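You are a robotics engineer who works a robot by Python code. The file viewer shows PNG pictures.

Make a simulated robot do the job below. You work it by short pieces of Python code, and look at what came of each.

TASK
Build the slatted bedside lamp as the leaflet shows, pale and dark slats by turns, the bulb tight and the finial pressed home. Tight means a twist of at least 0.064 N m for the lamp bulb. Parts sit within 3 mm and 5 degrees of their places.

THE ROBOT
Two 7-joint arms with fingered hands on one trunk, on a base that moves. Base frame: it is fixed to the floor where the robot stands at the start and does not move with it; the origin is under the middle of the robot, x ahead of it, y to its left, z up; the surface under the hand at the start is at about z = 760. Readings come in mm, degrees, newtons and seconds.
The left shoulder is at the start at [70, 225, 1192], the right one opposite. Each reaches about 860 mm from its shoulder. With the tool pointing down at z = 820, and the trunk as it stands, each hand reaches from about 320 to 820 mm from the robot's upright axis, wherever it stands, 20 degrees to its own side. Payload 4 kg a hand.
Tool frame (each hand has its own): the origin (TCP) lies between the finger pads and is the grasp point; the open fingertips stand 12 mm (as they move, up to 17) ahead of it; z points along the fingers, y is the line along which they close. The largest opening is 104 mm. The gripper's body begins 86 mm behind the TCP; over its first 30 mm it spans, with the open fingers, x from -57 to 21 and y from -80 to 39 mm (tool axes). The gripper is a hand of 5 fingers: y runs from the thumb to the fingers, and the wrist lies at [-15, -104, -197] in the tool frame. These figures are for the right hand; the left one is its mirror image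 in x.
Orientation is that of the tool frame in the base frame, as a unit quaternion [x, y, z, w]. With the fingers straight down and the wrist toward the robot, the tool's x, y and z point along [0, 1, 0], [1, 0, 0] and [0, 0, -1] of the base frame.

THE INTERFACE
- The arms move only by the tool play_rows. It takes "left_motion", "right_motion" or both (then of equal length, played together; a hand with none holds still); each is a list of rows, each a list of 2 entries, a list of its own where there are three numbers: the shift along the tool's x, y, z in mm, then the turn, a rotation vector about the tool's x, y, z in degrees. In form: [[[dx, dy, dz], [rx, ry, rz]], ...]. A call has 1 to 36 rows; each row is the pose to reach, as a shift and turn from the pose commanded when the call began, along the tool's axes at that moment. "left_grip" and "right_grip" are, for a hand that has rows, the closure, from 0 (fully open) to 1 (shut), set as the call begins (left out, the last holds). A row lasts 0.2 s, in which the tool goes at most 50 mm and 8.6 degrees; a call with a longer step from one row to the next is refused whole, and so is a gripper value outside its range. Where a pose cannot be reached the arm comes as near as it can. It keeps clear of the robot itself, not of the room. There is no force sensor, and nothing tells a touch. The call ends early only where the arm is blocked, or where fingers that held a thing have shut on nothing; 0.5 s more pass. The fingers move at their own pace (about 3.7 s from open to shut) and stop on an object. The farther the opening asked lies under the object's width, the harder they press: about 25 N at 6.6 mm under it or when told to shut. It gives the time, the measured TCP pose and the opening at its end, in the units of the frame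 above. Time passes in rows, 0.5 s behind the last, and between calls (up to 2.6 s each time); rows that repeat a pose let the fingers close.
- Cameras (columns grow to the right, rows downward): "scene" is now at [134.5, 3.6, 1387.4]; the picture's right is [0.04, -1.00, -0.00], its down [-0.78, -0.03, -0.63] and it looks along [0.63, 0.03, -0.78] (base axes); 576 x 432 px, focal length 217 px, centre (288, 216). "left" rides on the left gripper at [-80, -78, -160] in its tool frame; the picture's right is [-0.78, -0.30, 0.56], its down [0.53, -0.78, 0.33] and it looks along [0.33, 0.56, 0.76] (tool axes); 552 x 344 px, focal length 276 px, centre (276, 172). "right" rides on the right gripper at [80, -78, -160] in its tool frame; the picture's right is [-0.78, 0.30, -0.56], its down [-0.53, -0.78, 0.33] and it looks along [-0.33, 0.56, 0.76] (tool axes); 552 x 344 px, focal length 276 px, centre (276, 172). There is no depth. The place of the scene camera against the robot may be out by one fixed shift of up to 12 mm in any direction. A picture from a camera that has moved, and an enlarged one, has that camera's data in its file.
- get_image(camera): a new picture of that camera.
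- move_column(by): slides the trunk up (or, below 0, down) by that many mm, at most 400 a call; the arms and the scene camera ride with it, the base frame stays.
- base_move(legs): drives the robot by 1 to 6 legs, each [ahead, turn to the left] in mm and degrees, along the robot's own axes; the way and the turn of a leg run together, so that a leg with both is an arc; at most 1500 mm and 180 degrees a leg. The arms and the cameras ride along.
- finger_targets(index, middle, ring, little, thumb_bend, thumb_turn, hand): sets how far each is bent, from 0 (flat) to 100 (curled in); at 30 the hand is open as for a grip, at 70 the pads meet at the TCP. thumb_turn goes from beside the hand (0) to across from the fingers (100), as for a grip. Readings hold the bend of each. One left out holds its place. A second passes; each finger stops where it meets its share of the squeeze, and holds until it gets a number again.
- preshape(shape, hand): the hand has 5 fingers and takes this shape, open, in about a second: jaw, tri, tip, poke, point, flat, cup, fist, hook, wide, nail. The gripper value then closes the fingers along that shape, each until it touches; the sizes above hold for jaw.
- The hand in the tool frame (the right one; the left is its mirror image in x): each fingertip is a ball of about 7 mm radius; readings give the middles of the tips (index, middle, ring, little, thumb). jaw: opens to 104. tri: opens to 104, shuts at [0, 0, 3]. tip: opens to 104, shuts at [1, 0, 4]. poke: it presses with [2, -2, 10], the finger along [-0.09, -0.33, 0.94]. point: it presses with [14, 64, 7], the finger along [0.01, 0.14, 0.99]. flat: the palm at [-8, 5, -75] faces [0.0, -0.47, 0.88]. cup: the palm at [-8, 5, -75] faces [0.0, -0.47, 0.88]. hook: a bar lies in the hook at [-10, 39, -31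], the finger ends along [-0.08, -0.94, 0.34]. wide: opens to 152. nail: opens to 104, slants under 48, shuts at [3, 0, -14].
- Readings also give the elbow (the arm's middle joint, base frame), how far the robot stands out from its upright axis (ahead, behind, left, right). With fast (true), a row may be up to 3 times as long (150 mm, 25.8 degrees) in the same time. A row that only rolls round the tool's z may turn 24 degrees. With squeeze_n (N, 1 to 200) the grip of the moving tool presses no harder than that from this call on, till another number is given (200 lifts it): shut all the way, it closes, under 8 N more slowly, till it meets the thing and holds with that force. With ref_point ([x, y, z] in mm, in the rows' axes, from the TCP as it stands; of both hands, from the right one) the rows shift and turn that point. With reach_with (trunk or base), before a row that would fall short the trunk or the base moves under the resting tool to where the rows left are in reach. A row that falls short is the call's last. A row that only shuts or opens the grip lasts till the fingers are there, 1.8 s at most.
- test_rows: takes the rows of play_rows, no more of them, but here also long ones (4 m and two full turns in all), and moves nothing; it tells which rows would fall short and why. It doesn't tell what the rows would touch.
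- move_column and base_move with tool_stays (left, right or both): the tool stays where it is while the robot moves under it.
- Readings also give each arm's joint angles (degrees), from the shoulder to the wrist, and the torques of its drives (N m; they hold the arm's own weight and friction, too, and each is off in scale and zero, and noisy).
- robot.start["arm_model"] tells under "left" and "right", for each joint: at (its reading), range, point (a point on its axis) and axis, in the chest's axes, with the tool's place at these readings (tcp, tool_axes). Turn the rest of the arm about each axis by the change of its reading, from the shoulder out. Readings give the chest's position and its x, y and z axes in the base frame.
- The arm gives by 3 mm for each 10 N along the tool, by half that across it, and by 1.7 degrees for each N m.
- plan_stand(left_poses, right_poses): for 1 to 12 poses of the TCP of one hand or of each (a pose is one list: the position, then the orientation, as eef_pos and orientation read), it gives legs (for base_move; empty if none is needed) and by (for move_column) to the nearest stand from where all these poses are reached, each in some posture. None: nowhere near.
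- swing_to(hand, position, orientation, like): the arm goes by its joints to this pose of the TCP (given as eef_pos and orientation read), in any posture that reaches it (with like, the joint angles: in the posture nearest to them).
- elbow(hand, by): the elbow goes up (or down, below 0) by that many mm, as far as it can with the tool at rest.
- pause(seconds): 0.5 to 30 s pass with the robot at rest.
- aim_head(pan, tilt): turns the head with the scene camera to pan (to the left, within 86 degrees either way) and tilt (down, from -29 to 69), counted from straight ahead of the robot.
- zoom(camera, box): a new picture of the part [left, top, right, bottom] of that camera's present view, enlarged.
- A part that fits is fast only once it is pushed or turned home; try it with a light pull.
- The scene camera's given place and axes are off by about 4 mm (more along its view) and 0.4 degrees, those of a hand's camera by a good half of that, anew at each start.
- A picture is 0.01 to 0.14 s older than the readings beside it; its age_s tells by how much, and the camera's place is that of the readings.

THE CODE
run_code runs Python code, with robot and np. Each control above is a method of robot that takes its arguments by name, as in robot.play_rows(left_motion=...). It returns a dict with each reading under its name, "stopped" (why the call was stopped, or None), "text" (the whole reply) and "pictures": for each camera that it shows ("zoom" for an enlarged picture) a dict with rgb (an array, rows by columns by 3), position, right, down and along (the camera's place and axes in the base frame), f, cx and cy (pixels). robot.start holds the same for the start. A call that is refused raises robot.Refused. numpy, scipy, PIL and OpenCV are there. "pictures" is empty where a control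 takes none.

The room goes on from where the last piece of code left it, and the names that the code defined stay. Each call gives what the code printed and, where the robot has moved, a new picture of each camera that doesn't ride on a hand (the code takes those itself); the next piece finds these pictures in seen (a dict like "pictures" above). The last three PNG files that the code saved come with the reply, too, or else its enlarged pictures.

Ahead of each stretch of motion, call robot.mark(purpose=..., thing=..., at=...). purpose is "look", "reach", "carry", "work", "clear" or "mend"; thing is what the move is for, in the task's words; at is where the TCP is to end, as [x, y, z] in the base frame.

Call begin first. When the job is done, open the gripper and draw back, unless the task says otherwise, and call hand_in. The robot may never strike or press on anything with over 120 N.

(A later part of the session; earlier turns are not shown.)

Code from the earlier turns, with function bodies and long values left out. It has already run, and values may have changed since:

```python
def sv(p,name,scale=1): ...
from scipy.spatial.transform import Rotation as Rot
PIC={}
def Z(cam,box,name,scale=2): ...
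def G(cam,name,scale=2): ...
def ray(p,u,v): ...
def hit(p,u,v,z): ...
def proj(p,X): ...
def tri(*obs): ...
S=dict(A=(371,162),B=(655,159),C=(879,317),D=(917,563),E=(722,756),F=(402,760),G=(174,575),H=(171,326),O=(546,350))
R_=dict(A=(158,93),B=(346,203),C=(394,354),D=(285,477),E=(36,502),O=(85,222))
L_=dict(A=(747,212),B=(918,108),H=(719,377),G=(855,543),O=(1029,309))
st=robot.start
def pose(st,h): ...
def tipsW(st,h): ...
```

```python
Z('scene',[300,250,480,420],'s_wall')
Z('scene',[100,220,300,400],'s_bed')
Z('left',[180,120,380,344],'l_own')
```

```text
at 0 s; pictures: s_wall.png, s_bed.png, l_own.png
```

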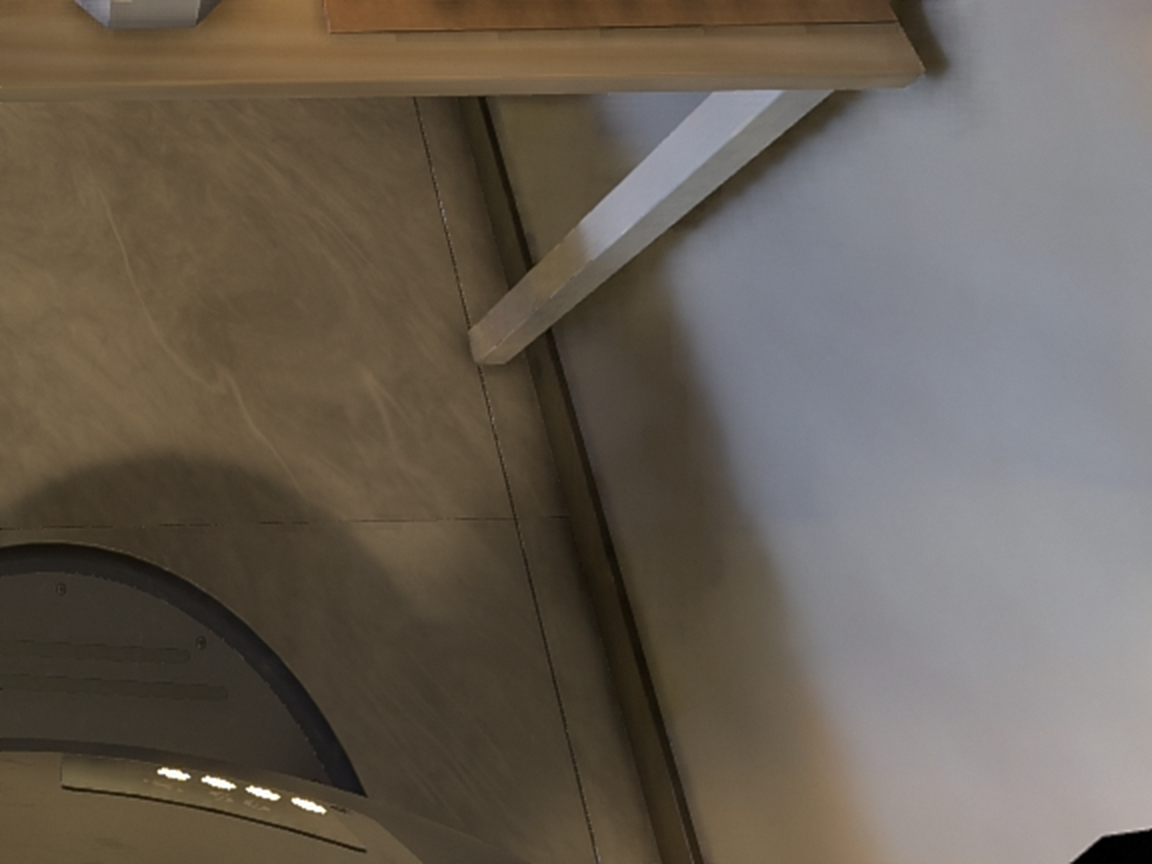

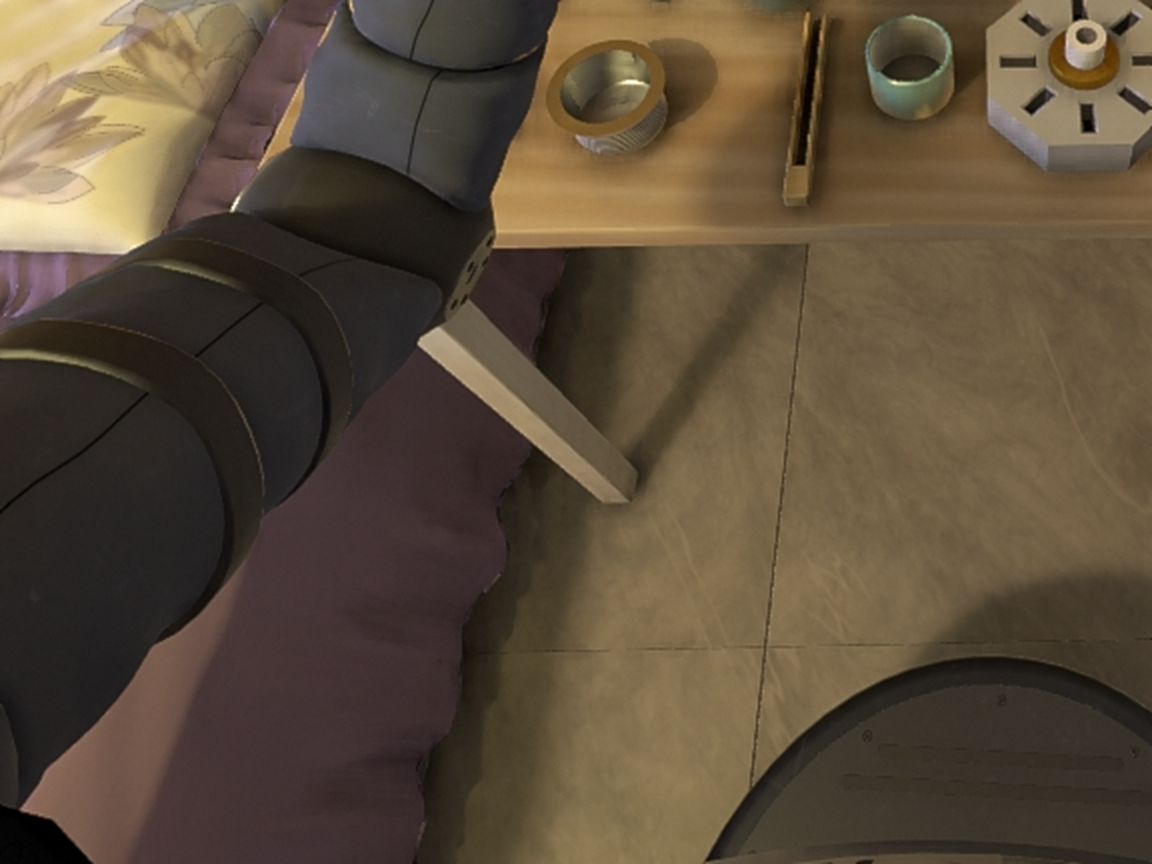

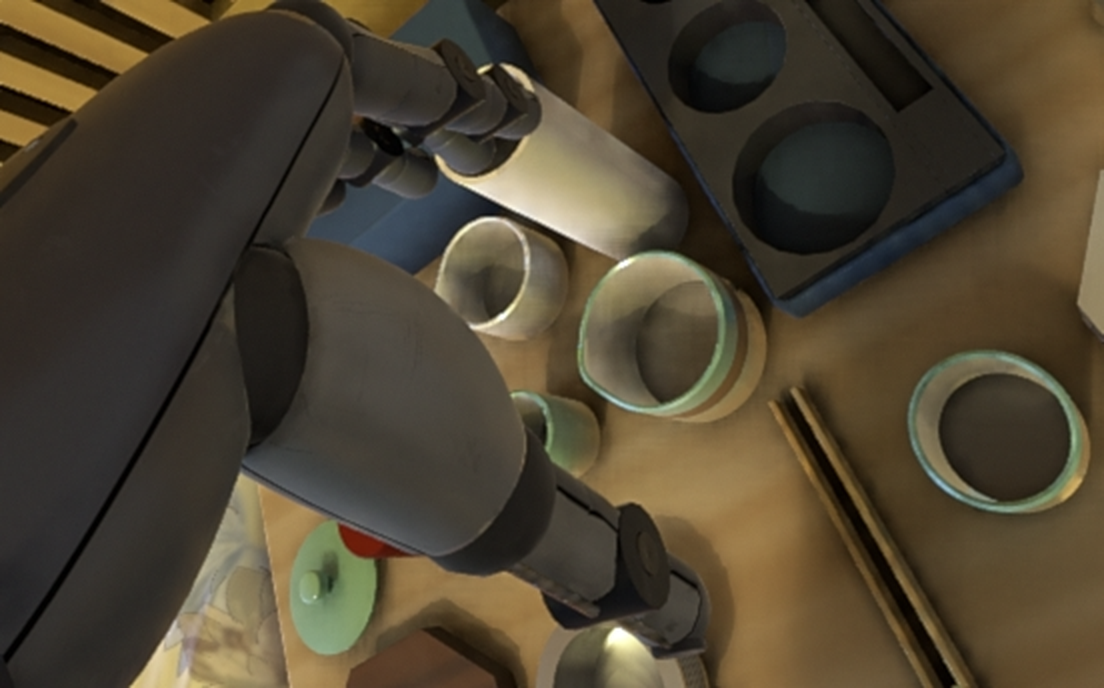

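```python
from scipy.optimize import least_squares
RAW={k:dict(v) for k,v in PIC.items()}
def camof(name): return {'s':'scene','r':'right','l':'left'}[name[0]]
CAL={'scene':np.zeros(6),'right':np.zeros(6),'left':np.zeros(6)}
def corr(p,c):
    M=np.array([p['right'],p['down'],p['along']],float).T
    U,_,Vt=np.linalg.svd(M); M=U@Vt
    M2=M@Rot.from_rotvec(np.radians(c[3:])).as_matrix()
    q=dict(p); q['position']=np.array(p['position'],float)+M@c[:3]; q['right'],q['down'],q['along']=M2.T
    return q
def recal():
    for k in RAW: PIC[k]=corr(RAW[k],CAL[camof(k)])
def Z(cam,box,name,scale=2,save=True):
    z=robot.zoom(camera=cam,box=[float(b) for b in box]); p=dict(z['pictures']['zoom']); p['scale']=scale; RAW[name]=p; PIC[name]=corr(p,CAL[cam])
    if save: sv(p,name+'.png',scale)
    return PIC[name]
def G(cam,name,scale=2,save=True):
    z=robot.get_image(camera=cam); p=dict(z['pictures'][cam]); p['scale']=scale; RAW[name]=p; PIC[name]=corr(p,CAL[cam])
    if save: sv(p,name+'.png',scale)
    return PIC[name]
OBS={}
for k in S:
    o=[('s_base',*S[k])]
    if k in R_: o.append(('r_base',*R_[k]))
    if k in L_: o.append(('l_base',*L_[k]))
    OBS[k]=o
for k,(a,b) in dict(s1nl=((191,653),(226,395)),s1nr=((265,651),(284,416)),s1fl=((69,189),(432,49)),s1fr=((125,188),(473,71)),
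   s2nl=((317,649),(322,437)),s2nr=((389,647),(374,459)),s2fl=((176,187),(502,93)),s2fr=((231,186),(542,118)),
   s6nl=((808,641),(648,590)),s6nr=((880,639),(691,607)),s7nl=((931,636),(717,622)),s7nr=((1003,635),(757,641))).items():
    OBS[k]=[('s_slats',*a),('r_slats',*b)]
OBS['mfl']=[('s_bulb',322,220),('r_base',680,259)]
OBS['mnl']=[('s_wall',329,32),('r_slats',2,357)]
tr=tipsW(st,'right'); tl=tipsW(st,'left')
KN=[('s_rh',168,314,tr[0]),('s_rh',243,313,tr[1]),('s_rh',320,300,tr[2]),('s_rh',421,722,tr[4]),('s_lh',503,493,tl[0]),('s_lh',414,755,tl[4]),
    ('r_own',511,143,tr[0]),('r_own',556,174,tr[1]),('r_own',608,198,tr[2]),('r_own',375,598,tr[4]),('l_own',519,117,tl[0]),('l_own',469,150,tl[1]),('l_own',413,174,tl[2]),('l_own',668,607,tl[4])]
keys=[k for k in OBS if k not in 'ABCDEFGH']
def octo(cx,cy,z,ap,yaw):
    R=ap/np.cos(np.pi/8); return {k:np.array([cx+R*np.cos(np.radians(yaw+22.5-45*i)),cy+R*np.sin(np.radians(yaw+22.5-45*i)),z]) for i,k in enumerate('ABCDEFGH')}
def res(x):
    c={'scene':x[0:6],'right':x[6:12],'left':x[12:18]}
    P={k:corr(RAW[k],c[camof(k)]) for k in ('s_base','r_base','l_base','s_slats','r_slats','s_bulb','s_wall','s_rh','s_lh','r_own','l_own')}
    X=octo(*x[18:23]); zs=x[23]
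    for i,k in enumerate(keys): X[k]=x[24+3*i:27+3*i]
    r=[]
    for k in OBS:
        for n,u,v in OBS[k]: r+=list((proj(P[n],X[k])-[u,v])/1.5)
        if k[0]=='s': r.append((X[k][2]-zs)/0.2)
    r.append((X['mfl'][2]-X['mnl'][2])/0.2)
    r+=list((X['O'][:2]-x[18:20])/0.2)
    for n,u,v,W in KN:
        d=np.linalg.norm(W-P[n]['position']); r+=list((proj(P[n],W)-[u,v])/(P[n]['f']*2/d*1.2))
    r+=list(c['scene']/[7,7,9,.4,.4,.4])+list(c['right']/[2,2,3,.25,.25,.25])+list(c['left']/[2,2,3,.25,.25,.25])
    return np.array(r)
x0=np.r_[np.zeros(18),545,-44,797,66,3.5,780,np.concatenate([tri(*OBS[k])[0] for k in keys])]
s=least_squares(res,x0); x=s.x
sd=np.sqrt(np.diag(np.linalg.inv(s.jac.T@s.jac)))
print(s.cost,len(s.fun)); print(x[:18].reshape(3,6)); print(sd[:18].reshape(3,6)); print(x[18:24],sd[18:24])
for i,k in enumerate(keys): print(k,x[24+3*i:27+3*i])
CAL={'scene':x[0:6].copy(),'right':x[6:12].copy(),'left':x[12:18].copy()}; recal()
print('skirt',hit('s_wall',460,98,0),hit('s_wall',570,516,0),hit('s_wall',655,860,0))
print('skirt top',hit('s_wall',487,98,80),hit('s_wall',704,860,80))
print('table',hit('s_wall',925,72,760),hit('s_bed',500,232,760),hit('s_bed',232,205,760))
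print('bed',hit('s_bed',505,540,0),hit('s_bed',420,860,0))
```

```text
33.54695697954549 157
[[ 5.07  3.79  8.67  0.24 -0.11 -0.08]
 [-0.78 -0.99 -1.08 -0.12  0.06 -0.15]
 [-2.29 -0.26  5.22 -0.04 -0.25  0.03]]
[[1.75 1.41 0.97 0.13 0.15 0.09]
 [0.81 0.82 1.18 0.15 0.14 0.1 ]
 [0.88 0.91 1.29 0.19 0.18 0.14]]
[550.22 -40.41 788.51  66.58   3.57 777.05] [1.23 0.53 2.11 0.26 0.13 2.26]
O [550.1  -40.35 817.46]
s1nl [ 504.68 -224.3   777.01]
s1nr [ 507.09 -246.45  777.02]
s1fl [ 694.16 -212.77  777.06]
s1fr [ 696.41 -233.05  777.05]
s2nl [ 507.81 -262.25  777.05]
s2nr [ 509.66 -283.98  777.06]
s2fl [ 696.8  -250.55  777.09]
s2fr [ 698.51 -271.15  777.05]
s6nl [ 517.55 -412.76  777.04]
s6nr [ 519.68 -435.15  777.02]
s7nl [ 520.67 -450.61  777.06]
s7nr [ 522.08 -472.92  777.05]
mfl [ 705.83 -141.99  755.59]
mnl [ 485.5  -156.43  755.6 ]
skirt [ 816.5  -510.03    0.  ] [ 337.12 -539.1     0.  ] [  68.5  -550.33    0.  ]
skirt top [ 778.65 -514.64   80.  ] [  74.46 -560.61   80.  ]
table [ 472.4 -517.1  760. ] [419.09 331.88 760.  ] [429.7 513.2 760. ]
bed [377.09 597.79   0.  ] [ 86.88 583.18   0.  ]
at 0 s; pictures: none, as the robot has not moved
```

```python
AM=robot.start['arm_model']
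def fk(h,q):
    m=AM[h]; R=np.eye(3); t=np.zeros(3); pts=[];axs=[]
    for i in range(7):
        a=np.array(m['axis'][i]); a=a/np.linalg.norm(a); p=np.array(m['point'][i])
        pts.append(R@p+t); axs.append(R@a)
        Ri=Rot.from_rotvec(a*np.radians(q[i]-m['at'][i])).as_matrix()
        t=t+R@(p-Ri@p); R=R@Ri
    return R@np.array(m['tcp'])+t, R@np.array(m['tool_axes']).T, np.array(pts), np.array(axs)
for h in ('left','right'):
    p,R,pts,axs=fk(h,AM[h]['at']); print(np.linalg.norm(pts[3]-pts[1]),np.linalg.norm(pts[5]-pts[3]))
    p,R,pts,axs=fk(h,np.zeros(7)); print(p,R,pts,axs,sep='\n')
r=robot.test_rows(right_motion=[[[130,220,100],[0,0,0]]]); print(r.keys()); print(r['text'])
# other parts
print('bulb top',tri(('s_bulb',535,118),('r_base',750,243)))
print('holder bottom',tri(('s_bulb',470,350),('r_base',697,376)))
print('finial top',tri(('s_bulb',578,645),('r_slats',187,232)))
print('finial disc',tri(('s_bulb',560,700),('r_slats',177,255)))
print('leaflet',hit('s0',312,198,756),hit('s0',420,196,756))
```

```text
330.61745265487724 310.6428334920991
[  34.69  210.04 -860.3 ]
[[ 0.   0.8 -0.6]
 [ 1.  -0.   0. ]
 [-0.  -0.6 -0.8]]
[[  69.8   155.1     0.1 ]
 [  69.81  225.1     0.1 ]
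 [  69.81  225.06  -98.92]
 [  89.79  225.07 -329.91]
 [  69.81  225.02 -429.14]
 [  69.89  225.03 -639.92]
 [  69.99  225.06 -694.96]]
[[ 0. -1.  0.]
 [ 1.  0.  0.]
 [-0.  0.  1.]
 [-0. -1.  0.]
 [-0.  0.  1.]
 [-0. -1.  0.]
 [-0.  0.  1.]]
330.5789013231183 310.6710961772917
[  34.65 -209.99 -860.31]
[[ 0.   0.8 -0.6]
 [ 1.  -0.  -0. ]
 [-0.  -0.6 -0.8]]
[[  69.8  -154.9     0.1 ]
 [  69.8  -224.9     0.1 ]
 [  69.82 -224.87  -98.92]
 [  89.89 -224.92 -329.87]
 [  69.86 -224.98 -429.05]
 [  69.93 -224.97 -639.9 ]
 [  69.91 -224.96 -694.96]]
[[ 0. -1.  0.]
 [-1.  0. -0.]
 [ 0. -0. -1.]
 [-0. -1.  0.]
 [ 0. -0. -1.]
 [-0. -1.  0.]
 [ 0. -0. -1.]]
dict_keys(['stopped', 'text', 'every row is in reach', 'right fingertips at the last pose, as now bent (base frame)', 'pictures'])
every row is in reach
right fingertips at the last pose, as now bent (base frame): [[725.0, -173.0, 929.0], [726.0, -190.0, 928.0], [726.0, -207.0, 932.0], [724.0, -222.0, 951.0], [608.0, -179.0, 930.0]]
bulb top (array([ 655.35, -173.12,  849.46]), [0.4, 0.4])
holder bottom (array([ 659.08, -175.47,  759.53]), [0.2, 0.2])
finial top (array([ 546.43, -181.66,  790.63]), [0.1, 0.1])
finial disc (array([ 545.19, -181.73,  770.12]), [0.2, 0.2])
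leaflet [741.1  -68.15 756.  ] [ 772.05 -500.13  756.  ]
at 0 s; pictures: scene
```

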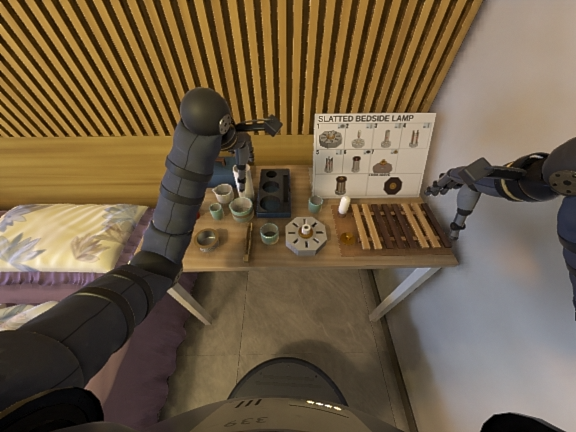

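```python
G('right','r0',save=False); G('left','l0',save=False)
print('leaflet top',tri(('s0',436.2,113.1),('r0',832,97)))
print('tube top',tri(('s_lh',406,577),('l_own',480,118)), 'bottom',hit('l_own',642,215,755),hit('l_base',180,272,755))
def RX(a): return Rot.from_euler('x',a,degrees=True).as_matrix()
def RY(a): return Rot.from_euler('y',a,degrees=True).as_matrix()
def RZ(a): return Rot.from_euler('z',a,degrees=True).as_matrix()
DOWN=np.array([[0,1,0],[1,0,0],[0,0,-1.]]).T
def down(phi): return RZ(phi)@DOWN
T0=np.array([[0,.7987,-.6018],[1,0,0],[0,-.6018,-.7987]])
def ik_all(h,P,R,chest=(0,0,1192),n=72):
    sg=1 if h=='left' else -1
    w=np.array([15*sg,-104.4,-197.3]); W=np.asarray(P)+R@w; Sh=np.array(chest)+[69.8,225*sg,0]
    d=W-Sh; D=np.linalg.norm(d); L1,L2=330.6,310.65
    if D>L1+L2-1: return []
    a1=np.degrees(np.arctan2(20,330)); a2=np.degrees(np.arctan2(20,310))
    q4=180-np.degrees(np.arccos((L1**2+L2**2-D*D)/(2*L1*L2)))+a1+a2
    e0=np.array([20,0,-330.]); w0=e0+RY(-q4)@np.array([-20,0,-310.])
    u=d/D; a=np.array([0,0,-1.]); a=a-u*(a@u); a/=np.linalg.norm(a); b=np.cross(u,a)*sg
    u0=w0/np.linalg.norm(w0); n0=e0-u0*(e0@u0); n0/=np.linalg.norm(n0)
    rng=np.array(AM[h]['range']); out=[]
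    for sw in np.linspace(-180,180,n,endpoint=False):
        nn=a*np.cos(np.radians(sw))+b*np.sin(np.radians(sw))
        R3=np.array([u,nn,np.cross(u,nn)]).T@np.array([u0,n0,np.cross(u0,n0)])
        e=Rot.from_matrix(R3).as_euler('YXZ',degrees=True)
        Rw=(R3@RY(-q4)).T@R@T0.T
        f=Rot.from_matrix(Rw).as_euler('ZYZ',degrees=True)
        for ee in (e,[e[0]+180,180-e[1],e[2]+180]):
          for ff in (f,[f[0]+180,-f[1],f[2]+180]):
            q=np.array([-ee[0],ee[1]*sg,ee[2]*sg,q4,ff[0]*sg,-ff[1],ff[2]*sg]); q=(q+180)%360-180
            mg=np.minimum(q-rng[:,0],rng[:,1]-q).min()
            if mg>=0: out.append((sw,mg,q,Sh+R3@e0))
    return out
import warnings; warnings.filterwarnings('ignore')
for h in ('right','left'):
    p,R=pose(st,h); o=ik_all(h,p,R.as_matrix(),n=360); b=min(o,key=lambda t:np.abs(t[2]-AM[h]['at']).sum()); print(b)
def show(h,P,R,chest,tag='',neg=None):
    o=ik_all(h,P,R,chest)
    if neg is not None: o=[t for t in o if (t[2][5]<0)==neg]
    if not o: print(tag,'none'); return
    b=max(o,key=lambda t:t[1]); print(tag,'sw',min(t[0] for t in o),max(t[0] for t in o),'best',b[0],round(b[1]),b[2].round(),b[3].round())
for ch in ((0,0,1192),(0,0,1300),(0,0,1400),(80,0,1350)):
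    print(ch)
    for phi in range(-120,181,30): show('right',(550,-40,875),down(phi),ch,phi,True)
```

```text
leaflet top (array([ 911.68, -479.26, 1021.4 ]), [0.4, 0.4])
tube top (array([736.79, 191.32, 897.74]), [1.6, 1.6]) bottom [727.98 187.08 755.  ] [724.87 186.26 755.  ]
(np.float64(44.0), np.float64(8.041703203179964), array([  26.66,   49.81,   -0.8 ,  132.94,   51.58, -106.96,   33.51]), array([ 183.31, -476.91, 1010.47]))
(np.float64(22.0), np.float64(2.106143322722531), array([  45.46,    8.8 ,  -22.69,  108.8 ,   12.2 , -112.89,   26.52]), array([316.02, 267.83, 975.57]))
(0, 0, 1192)
-120 sw 120.0 145.0 best 140.0 4 [  96.  -14. -139.   47.  125.  -97.  168.] [ 386. -132. 1211.]
-90 sw 90.0 150.0 best 125.0 15 [  96.   -6. -126.   65.   98.  -95.  157.] [ 395. -172. 1217.]
-60 sw -5.0 150.0 best 120.0 24 [  97.    1. -122.   82.   78.  -88.  143.] [ 399. -214. 1224.]
-30 sw -10.0 150.0 best 110.0 32 [  93.   12. -115.   96.   57.  -83.  122.] [ 396. -277. 1202.]
0 sw -15.0 145.0 best 95.0 41 [  83.   25. -102.  103.   41.  -73.   90.] [ 374. -348. 1148.]
30 sw -20.0 140.0 best 60.0 41 [ 52.  28. -62. 103.  39. -71.  33.] [ 310. -367. 1014.]
60 sw -20.0 140.0 best 60.0 50 [ 53.  29. -59.  94.  63. -65.  -8.] [ 313. -372. 1022.]
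90 sw -25.0 130.0 best 90.0 53 [ 78.  30. -92.  80. 109. -53. -50.] [ 360. -371. 1129.]
120 sw 10.0 130.0 best 90.0 41 [ 79.  20. -92.  63. 121. -74. -85.] [ 381. -318. 1130.]
150 sw 40.0 135.0 best 110.0 26 [  86.    6. -112.   44.  138.  -89. -119.] [ 399. -241. 1164.]
180 sw 75.0 145.0 best 130.0 13 [  88.   -8. -131.   29.  145. -102. -150.] [ 394. -164. 1169.]
(0, 0, 1300)
-120 sw 5.0 140.0 best 85.0 8 [  68.  -15.  -96.   25.   69. -106.  162.] [ 360. -122. 1179.]
-90 sw -5.0 140.0 best 100.0 17 [  74.   -6. -110.   52.   71.  -98.  154.] [ 381. -172. 1202.]
-60 sw -10.0 140.0 best 105.0 24 [  78.    1. -116.   71.   60.  -89.  141.] [ 391. -213. 1221.]
-30 sw -20.0 140.0 best 100.0 34 [  76.   11. -113.   85.   42.  -81.  121.] [ 385. -270. 1211.]
0 sw -20.0 140.0 best 85.0 46 [ 64.  23. -97.  93.  26. -68.  87.] [ 349. -336. 1163.]
30 sw -25.0 140.0 best 75.0 52 [ 55.  29. -83.  92.  34. -52.  44.] [ 314. -369. 1131.]
60 sw -25.0 135.0 best 85.0 53 [ 63.  30. -90.  84.  71. -37.  -6.] [ 332. -374. 1165.]
90 sw -30.0 130.0 best 85.0 48 [ 65.  25. -89.  69. 104. -50. -60.] [ 348. -345. 1168.]
120 sw -40.0 130.0 best 85.0 37 [ 67.  14. -89.  49. 115. -72. -96.] [ 369. -284. 1173.]
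150 sw -150.0 135.0 best 55.0 16 [  64.   -5.  -61.   18.   81.  -98. -130.] [ 368. -176. 1166.]
180 none
(0, 0, 1400)
-120 none
-90 sw 10.0 130.0 best 70.0 5 [ 54. -18. -88.  18.  39. -89. 138.] [ 320. -103. 1222.]
-60 sw -15.0 135.0 best 70.0 21 [ 52.  -2. -90.  52.  26. -89. 126.] [ 328. -195. 1195.]
-30 sw -20.0 135.0 best 70.0 32 [ 49.   9. -89.  69.  15. -78. 106.] [ 318. -258. 1184.]
0 sw -25.0 135.0 best 75.0 41 [ 49.  18. -91.  77.  14. -59.  83.] [ 312. -309. 1192.]
30 sw -30.0 135.0 best 80.0 47 [ 51.  24. -91.  76.  28. -37.  48.] [ 310. -339. 1204.]
60 sw -35.0 140.0 best 85.0 46 [ 54.  23. -92.  67.  77. -28. -19.] [ 322. -337. 1218.]
90 sw -145.0 125.0 best 85.0 39 [ 57.  16. -90.  49. 112. -46. -77.] [ 339. -296. 1222.]
120 none
150 none
180 none
(80, 0, 1350)
-120 none
-90 sw -10.0 135.0 best 80.0 8 [  60.    1.  -99.   67.   54. -107.  163.] [ 434. -208. 1181.]
-60 sw -20.0 135.0 best 95.0 20 [  68.    4. -114.   82.   51.  -95.  151.] [ 453. -229. 1219.]
-30 sw -25.0 135.0 best 95.0 29 [  68.   12. -116.   94.   33.  -86.  131.] [ 449. -275. 1218.]
0 sw -30.0 135.0 best 85.0 42 [  59.   24. -105.  101.   16.  -73.   99.] [ 412. -342. 1186.]
30 sw -30.0 135.0 best 35.0 43 [ 17.  21. -47. 101.  14. -62.  20.] [ 253. -329. 1054.]
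60 sw -25.0 135.0 best 50.0 49 [ 27.  28. -54.  95.  46. -54. -14.] [ 298. -364. 1089.]
90 sw -30.0 130.0 best 85.0 54 [ 57.  31. -91.  83.  92. -41. -50.] [ 396. -377. 1190.]
120 sw -30.0 130.0 best 85.0 45 [ 60.  22. -91.  69. 108. -61. -87.] [ 420. -332. 1193.]
150 sw 0.0 140.0 best 85.0 35 [  62.   12.  -93.   54.  108.  -80. -114.] [ 439. -272. 1196.]
180 sw 25.0 140.0 best 95.0 24 [  67.    1. -104.   43.  109.  -90. -139.] [ 451. -212. 1214.]
at 0 s; pictures: none, as the robot has not moved
```

```python
YAW=3.57; LC=np.array([550.2,-40.4])
def Rins(psi,beta):
    z=np.array([np.sin(np.radians(beta)),0,-np.cos(np.radians(beta))]); y=np.array([0,1.,0]); return RZ(psi)@np.array([np.cross(y,z),y,z]).T
def Rpick(beta,yaw=YAW): return RZ(yaw)@RY(-(90-beta))@down(-90)
for ch in ((0,0,1192),(0,0,1290)):
  for beta in (55,):
    print(ch,beta)
    for y in (-235,-350,-499): show('right',(520,y,775),Rpick(beta),ch,('pick',y),True); show('right',(520,y,775),Rpick(beta),ch,('pick+',y),False)
    for k in range(-4,4):
        psi=YAW+45*k; R=Rins(psi,beta)
        for sgn in (1,-1):
            P=np.r_[LC+sgn*47*R[:2,1],970]; show('right',P,R,ch,(round(psi),sgn),True)
for ch in ((0,0,1192),(0,0,1290)):
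    for phi in (-60,-30,0):
        show('left',(728,188,890),down(phi),ch,('tube',phi),True); show('left',(550,-40,1060),down(phi),ch,('tube hi',phi),True)
```

```text
(0, 0, 1192) 55
('pick', -235) sw -25.0 135.0 best 10.0 27 [  3.   7. -22. 105. -38. -88. 117.] [ 108. -258.  865.]
('pick+', -235) sw -25.0 135.0 best 5.0 25 [  2.   3. -18. 105. 139.  85. -67.] [ 101. -238.  863.]
('pick', -350) sw -30.0 130.0 best 20.0 37 [ -0.  15.  -8. 107. -27. -78. 109.] [  88. -311.  873.]
('pick+', -350) sw -30.0 130.0 best -5.0 19 [ -0.  -4.   8. 107. 144.  68. -89.] [  88. -205.  863.]
('pick', -499) sw -135.0 115.0 best 30.0 46 [ -1.  24.  10.  98. -11. -65.  98.] [  82. -363.  892.]
('pick+', -499) sw -60.0 130.0 best -35.0 5 [  23.  -16.   55.   98.  159.   50. -139.] [ 207. -152.  900.]
(-176, 1) none
(-176, -1) none
(-131, 1) none
(-131, -1) none
(-86, 1) sw 10.0 155.0 best 120.0 14 [  98.   -9. -119.   72.   56. -100.   60.] [ 392. -157. 1227.]
(-86, -1) sw 5.0 155.0 best 130.0 12 [ 108.  -11. -125.   93.   70. -103.   78.] [ 379. -148. 1279.]
(-41, 1) sw -10.0 160.0 best 110.0 33 [  96.   10. -114.  106.   26.  -82.   45.] [ 397. -266. 1221.]
(-41, -1) sw -20.0 155.0 best 5.0 19 [ 14.  -4. -35. 125. -27. -83. -42.] [ 164. -192.  877.]
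(4, 1) sw -20.0 140.0 best 15.0 26 [ 22.   5. -27. 118.  28. -72. -73.] [ 211. -247.  894.]
(4, -1) sw -25.0 135.0 best 5.0 23 [ 17.   3.  -7. 121.  39. -81. -91.] [ 184. -240.  882.]
(49, 1) sw -10.0 135.0 best 45.0 42 [  40.   29.  -37.  102.   94.  -70. -114.] [ 271. -377.  978.]
(49, -1) sw -140.0 105.0 best 55.0 43 [  51.   35.  -45.   84.  110.  -71. -129.] [ 297. -402. 1029.]
(94, 1) sw 45.0 95.0 best 70.0 13 [  69.   27.  -68.   67.  131. -100. -159.] [ 355. -356. 1088.]
(94, -1) none
(139, 1) none
(139, -1) none
(0, 0, 1290) 55
('pick', -235) sw -30.0 130.0 best 20.0 35 [  5.  12. -31.  88. -36. -79. 135.] [ 117. -285.  968.]
('pick+', -235) sw -30.0 130.0 best 5.0 26 [  1.   3. -19.  88. 136.  72. -54.] [  95. -237.  961.]
('pick', -350) sw -35.0 135.0 best 30.0 43 [  1.  20. -17.  89. -29. -68. 127.] [  92. -333.  978.]
('pick+', -350) sw -35.0 135.0 best 0.0 23 [ -2.  -0.   5.  89. 140.  55. -73.] [  80. -226.  960.]
('pick', -499) sw -130.0 145.0 best 45.0 53 [ -0.  30.  -5.  81. -15. -52. 119.] [  87. -390. 1004.]
('pick+', -499) sw -130.0 40.0 best -10.0 7 [   9.   -2.   37.   81.  157.   39. -109.] [ 137. -224.  966.]
(-176, 1) none
(-176, -1) none
(-131, 1) none
(-131, -1) none
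(-86, 1) sw 5.0 145.0 best 105.0 14 [  80.   -9. -115.   63.   38. -101.   58.] [ 387. -156. 1225.]
(-86, -1) sw -5.0 145.0 best 120.0 10 [  90.  -11. -127.   85.   57. -105.   80.] [ 391. -146. 1281.]
(-41, 1) sw -15.0 145.0 best 50.0 35 [ 43.  12. -71.  98. -15. -79.   5.] [ 297. -273. 1055.]
(-41, -1) sw -25.0 140.0 best 10.0 28 [  7.   5. -39. 116. -30. -69. -28.] [ 127. -242.  965.]
(4, 1) sw -25.0 135.0 best 20.0 34 [ 15.  11. -32. 110.  28. -53. -76.] [ 170. -280.  980.]
(4, -1) sw -25.0 130.0 best 15.0 32 [  8.  11. -13. 112.  43. -61. -96.] [ 135. -286.  972.]
(49, 1) sw -25.0 135.0 best 40.0 45 [  30.   25.  -35.   94.   90.  -69. -127.] [ 234. -354. 1034.]
(49, -1) sw -140.0 140.0 best 35.0 33 [  36.   22.  -26.   76.   93.  -81. -139.] [ 267. -341. 1051.]
(94, 1) sw -140.0 115.0 best 50.0 5 [  53.   18.  -49.   57.  108. -108. -167.] [ 332. -311. 1107.]
(94, -1) none
(139, 1) none
(139, -1) none
('tube', -60) sw -145.0 125.0 best -5.0 26 [ 67.   4.   7.  28.  29. -80. -68.] [ 380.  250. 1081.]
('tube hi', -60) sw -5.0 145.0 best 95.0 46 [100.  23. -92.  91.  93. -55.  10.] [ 376.  338. 1245.]
('tube', -30) sw -140.0 140.0 best 90.0 53 [ 79.  30. -89.  55.  88. -44.  -5.] [ 362.  370. 1138.]
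('tube hi', -30) sw 0.0 160.0 best 95.0 44 [100.  21. -91.  98.  71. -67.  53.] [ 381.  323. 1246.]
('tube', 0) sw -140.0 140.0 best 90.0 52 [ 80.  29. -90.  64.  58. -53.  47.] [ 364.  366. 1138.]
('tube hi', 0) sw 45.0 170.0 best 110.0 35 [ 111.   12. -102.   97.   72.  -77.   88.] [ 377.  275. 1303.]
('tube', -60) none
('tube hi', -60) sw -10.0 145.0 best 90.0 47 [ 87.  24. -92.  92.  80. -51.  11.] [ 380.  339. 1273.]
('tube', -30) sw -145.0 140.0 best 50.0 41 [ 56.  18. -47.  43.  59. -50. -21.] [ 343.  313. 1126.]
('tube hi', -30) sw -5.0 155.0 best 90.0 44 [ 87.  21. -92.  99.  57. -64.  56.] [ 385.  324. 1273.]
('tube', 0) sw -140.0 140.0 best 90.0 47 [ 70.  24. -91.  53.  53. -43.  47.] [ 362.  339. 1185.]
('tube hi', 0) sw 0.0 160.0 best 100.0 35 [  95.   12. -101.   97.   55.  -78.   92.] [ 396.  277. 1312.]
at 0 s; pictures: none, as the robot has not moved
```

```python
from scipy.spatial.transform import Slerp
import cv2
CMD={'left':(np.array([570.2,126.2,1019.7]),DOWN.copy()),'right':(np.array([446.8,-309.0,1032.4]),DOWN.copy())}
LOG=[]; LAST=dict(robot.start)
def dense(h,wps,v=200.,w=38.,sm=0.4):
    P=[CMD[h][0]]+[np.array(a[0],float) for a in wps]; Rs=[CMD[h][1]]
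    for a in wps: Rs.append(Rs[-1] if a[1] is None else a[1])
    T=[0]
    for i,a in enumerate(wps):
        vv=a[2] if len(a)>2 else v
        T.append(T[-1]+max(np.linalg.norm(P[i+1]-P[i])/vv,np.degrees(Rot.from_matrix(Rs[i].T@Rs[i+1]).magnitude())/w,0.02))
    t=np.clip(np.arange(-sm,T[-1]+sm+0.01,0.01),0,T[-1])
    p=np.stack([np.interp(t,T,[a[k] for a in P]) for k in range(3)],1); q=Slerp(T,Rot.from_matrix(np.array(Rs)))(t).as_quat()
    for i in range(1,len(q)):
        if q[i]@q[i-1]<0: q[i]*=-1
    n=max(1,int(round(sm/0.01))); k=np.ones(n)/n
    return np.stack([np.convolve(c,k,'valid') for c in np.c_[p,q].T],1)
def sample(D,n):
    idx=np.linspace(0,len(D)-1,n+1)[1:]; X=np.stack([np.interp(idx,np.arange(len(D)),c) for c in D.T],1)
    return [(a[:3],Rot.from_quat(a[3:]).as_matrix()) for a in X]
def torows(h,poses):
    p0,R0=CMD[h]; return [[(R0.T@(p-p0)).round(3).tolist(),np.degrees(Rot.from_matrix(R0.T@R).as_rotvec()).round(4).tolist()] for p,R in poses]
def upd(r):
    LAST.update({k:v for k,v in r.items() if k!='pictures'}); return r
def err(h):
    p,R=pose(LAST,h); return p-CMD[h][0],np.degrees((R*Rot.from_matrix(CMD[h][1]).inv()).as_rotvec())
def rep(h):
    e=err(h); print(h,'t',LAST['t'],'pos',LAST[h+'_eef_pos'],'err',e[0],e[1],'w',LAST[h+'_grip_width'],'\n  q',LAST[h+'_joint angles'],'elbow',LAST[h+'_elbow'],'chest',LAST['chest position'][2],'out',LAST['stands out'][3],'\n  tq',LAST[h+'_joint torques'])
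def play(poses,quiet=False,**kw):
    n=len(next(iter(poses.values()))); r=None
    for i in range(0,n,36):
        a={h+'_motion':torows(h,ps[i:i+36]) for h,ps in poses.items()}
        r=upd(robot.play_rows(**a,**kw))
        for h,ps in poses.items(): CMD[h]=ps[i:i+36][-1]; LOG.append((h,*err(h)))
        if r['stopped']:
            print('STOPPED',r['stopped']); print(r['text']); break
    if not quiet:
        for h in poses: rep(h)
    return r
def go(right=None,left=None,v=200.,w=38.,sm=0.4,test=False,nmin=1,**kw):
    D={h:dense(h,a,v,w,sm) for h,a in (('right',right),('left',left)) if a is not None}
    n=max(nmin,int(np.ceil(max(len(d)-2 for d in D.values())*0.01/0.2)))
    poses={h:sample(d,n) for h,d in D.items()}
    if test:
        k=int(np.ceil(n/36)); r=robot.test_rows(**{h+'_motion':torows(h,ps[::-1][::k][::-1]) for h,ps in poses.items()}); print(n,r['text']); return poses
    return play(poses,**kw)
def mark(purpose,thing,at): robot.mark(purpose=purpose,thing=thing,at=[round(float(a),1) for a in at])
BULB=np.array([657.,-174.])
RLw=RX(-10)@down(-90); PLw=np.array([650,250,975.])
a=dict(right=[([600,-205,975],down(30)),([*BULB,885],down(45))],left=[(PLw,RLw)])
_=go(test=True,**a)
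show('left',PLw,RLw,(0,0,1192),'L',True)
```

```text
14 every row is in reach
left fingertips at the last pose, as now bent (base frame): [[644.0, 192.0, 982.0], [661.0, 191.0, 982.0], [678.0, 191.0, 986.0], [693.0, 197.0, 1004.0], [650.0, 308.0, 963.0]]
right fingertips at the last pose, as now bent (base frame): [[693.0, -128.0, 882.0], [706.0, -140.0, 881.0], [718.0, -152.0, 885.0], [727.0, -164.0, 904.0], [615.0, -215.0, 883.0]]
L sw -145.0 115.0 best 85.0 29 [ 84.  33. -83.  38. 131. -86. -88.] [ 355.  390. 1164.]
at 0 s; pictures: scene
```

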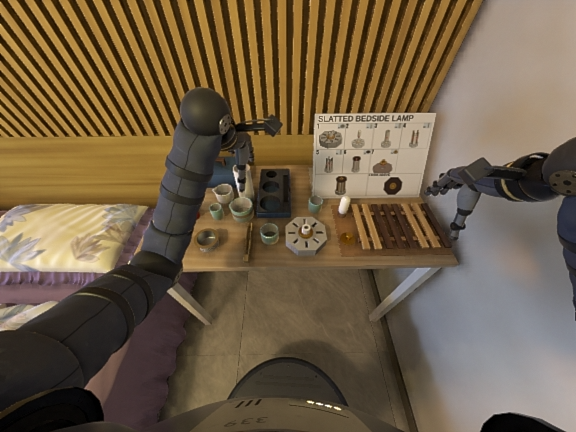

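```python
mark('reach','bulb',[*BULB,885])
r=upd(robot.preshape(shape='tri',hand='right')); print(r['right_fingertips'],r['right_bend'])
r=go(right=[([590,-190,975],down(15)),([*BULB,888],down(45))],left=[(PLw,RLw)],right_grip=0.45)
print(r['right_fingertips'],r['right_bend'])
G('right','r1'); G('left','l1'); Z('scene',[320,140,400,230],'s1');
```

```text
[[8.1, 58.2, 3.1], [-8.9, 58.5, 3.6], [-25.1, -8.6, -50.3], [-36.1, -9.2, -54.8], [0.7, -58.9, 2.1]] [31.0, 30.0, 92.0, 92.0, 30.0, 97.0]
right t 4.4 pos [655.4, -174.6, 888.6] err [-1.6 -0.6  0.6] [-0.11  0.04 -0.03] w 55.9 
  q [50.2, 26.8, -35.6, 74.2, 58.8, -71.9, -22.0] elbow [310.7, -362.9, 1012.1] chest 1192.2 out 442.0 
  tq [19.05, 3.19, 4.66, 4.52, 0.06, 0.71, 0.13]
left t 4.4 pos [651.0, 250.0, 975.6] err [1.  0.  0.6] [-0.1  -0.1   0.12] w 103.6 
  q [67.8, 21.5, -16.9, 38.1, 73.4, -104.7, -84.2] elbow [360.3, 340.0, 1091.8] chest 1192.2 out 442.0 
  tq [19.5, 1.82, 3.22, 6.19, 1.11, 0.11, 0.15]
[[8.2, 35.5, 4.6], [-9.1, 35.5, 4.3], [-25.3, -6.9, -55.0], [-36.6, -7.6, -61.6], [0.3, -35.3, 2.8]] [48.0, 48.0, 95.0, 96.0, 50.0, 100.0]
at 4 s; pictures: scene, r1.png, l1.png, s1.png
```

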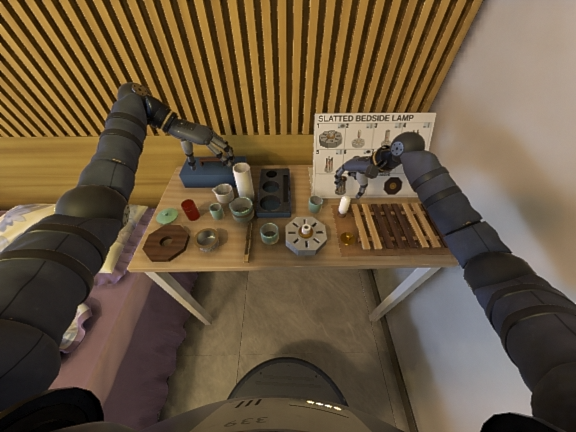

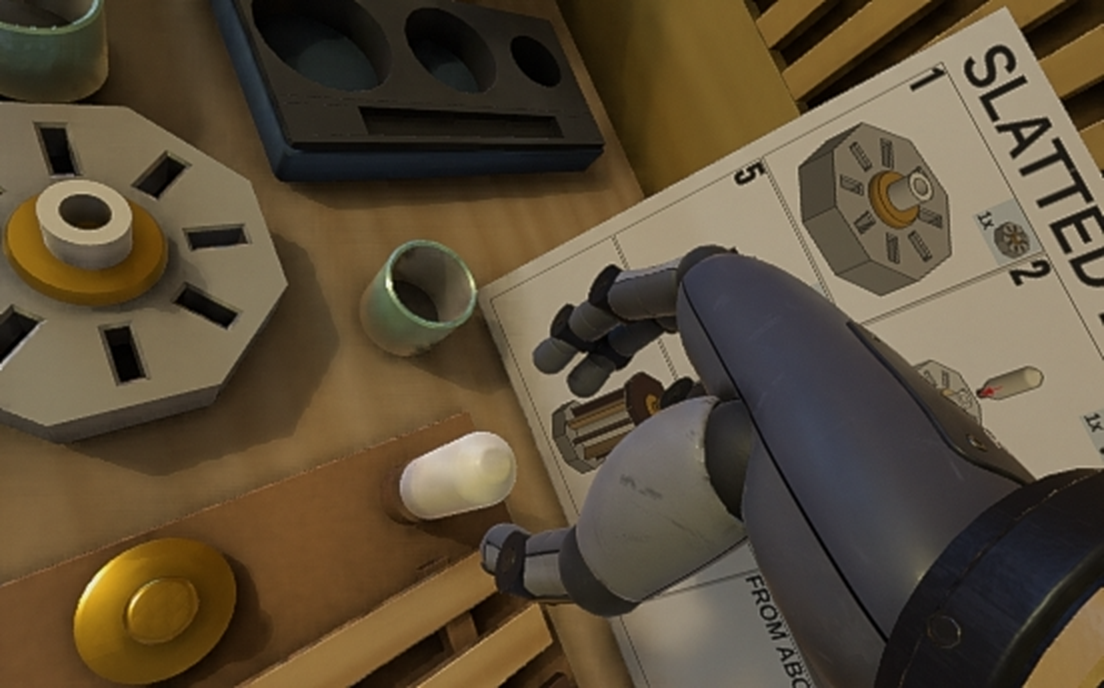

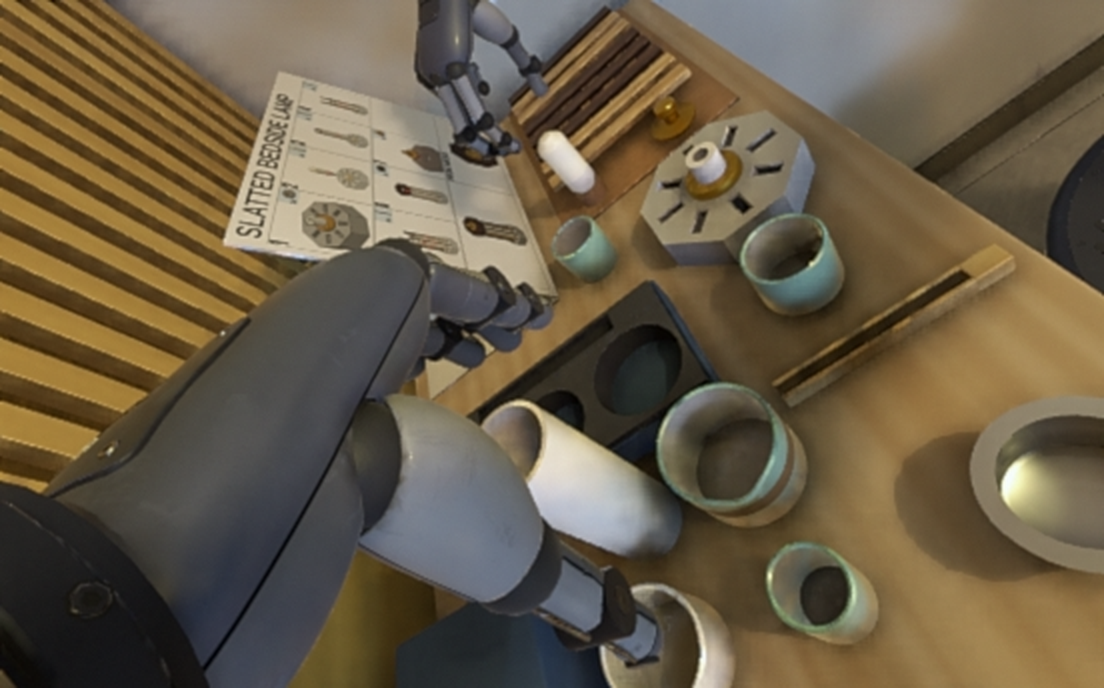

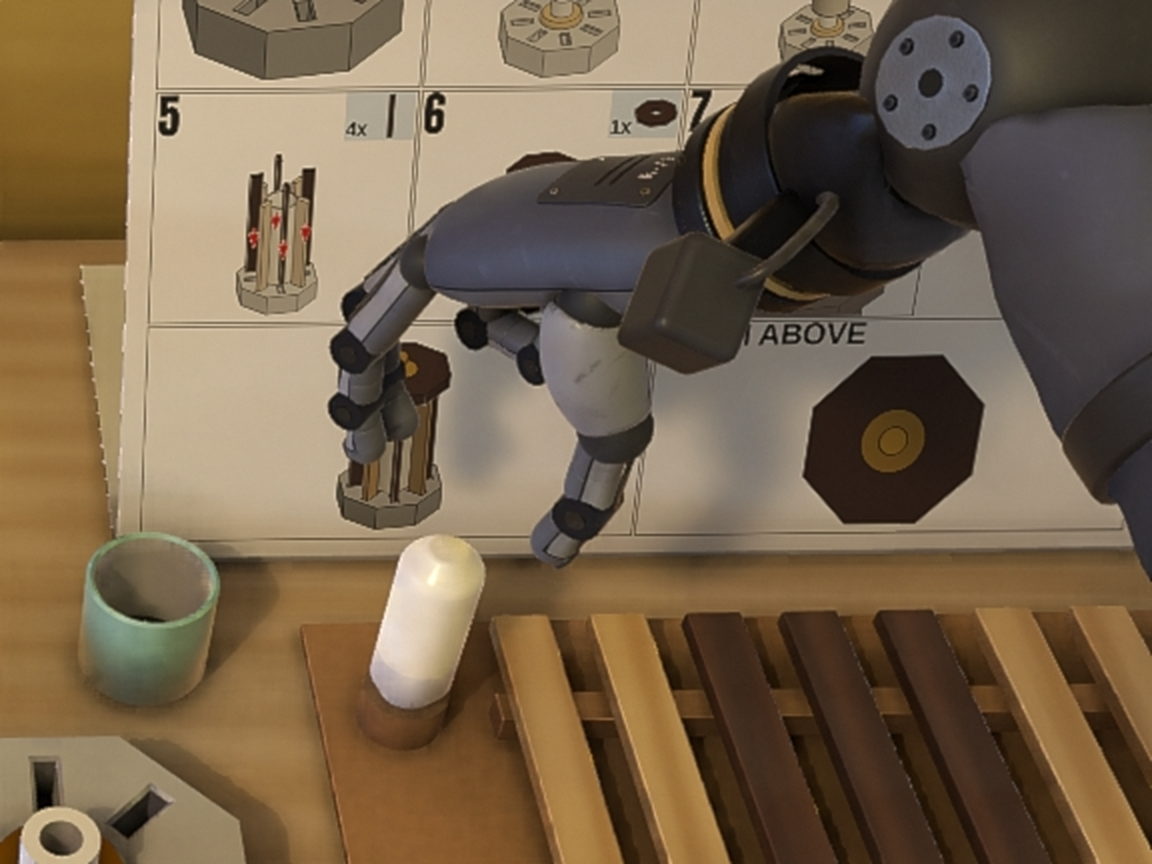

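```python
ST1=dict(LAST)
Z('right',[0,40,290,280],'r1_base'); Z('left',[215,10,425,140],'l1_base'); Z('scene',[135,205,205,270],'s_cap');
```

```text
at 4 s; pictures: r1_base.png, l1_base.png, s_cap.png
```

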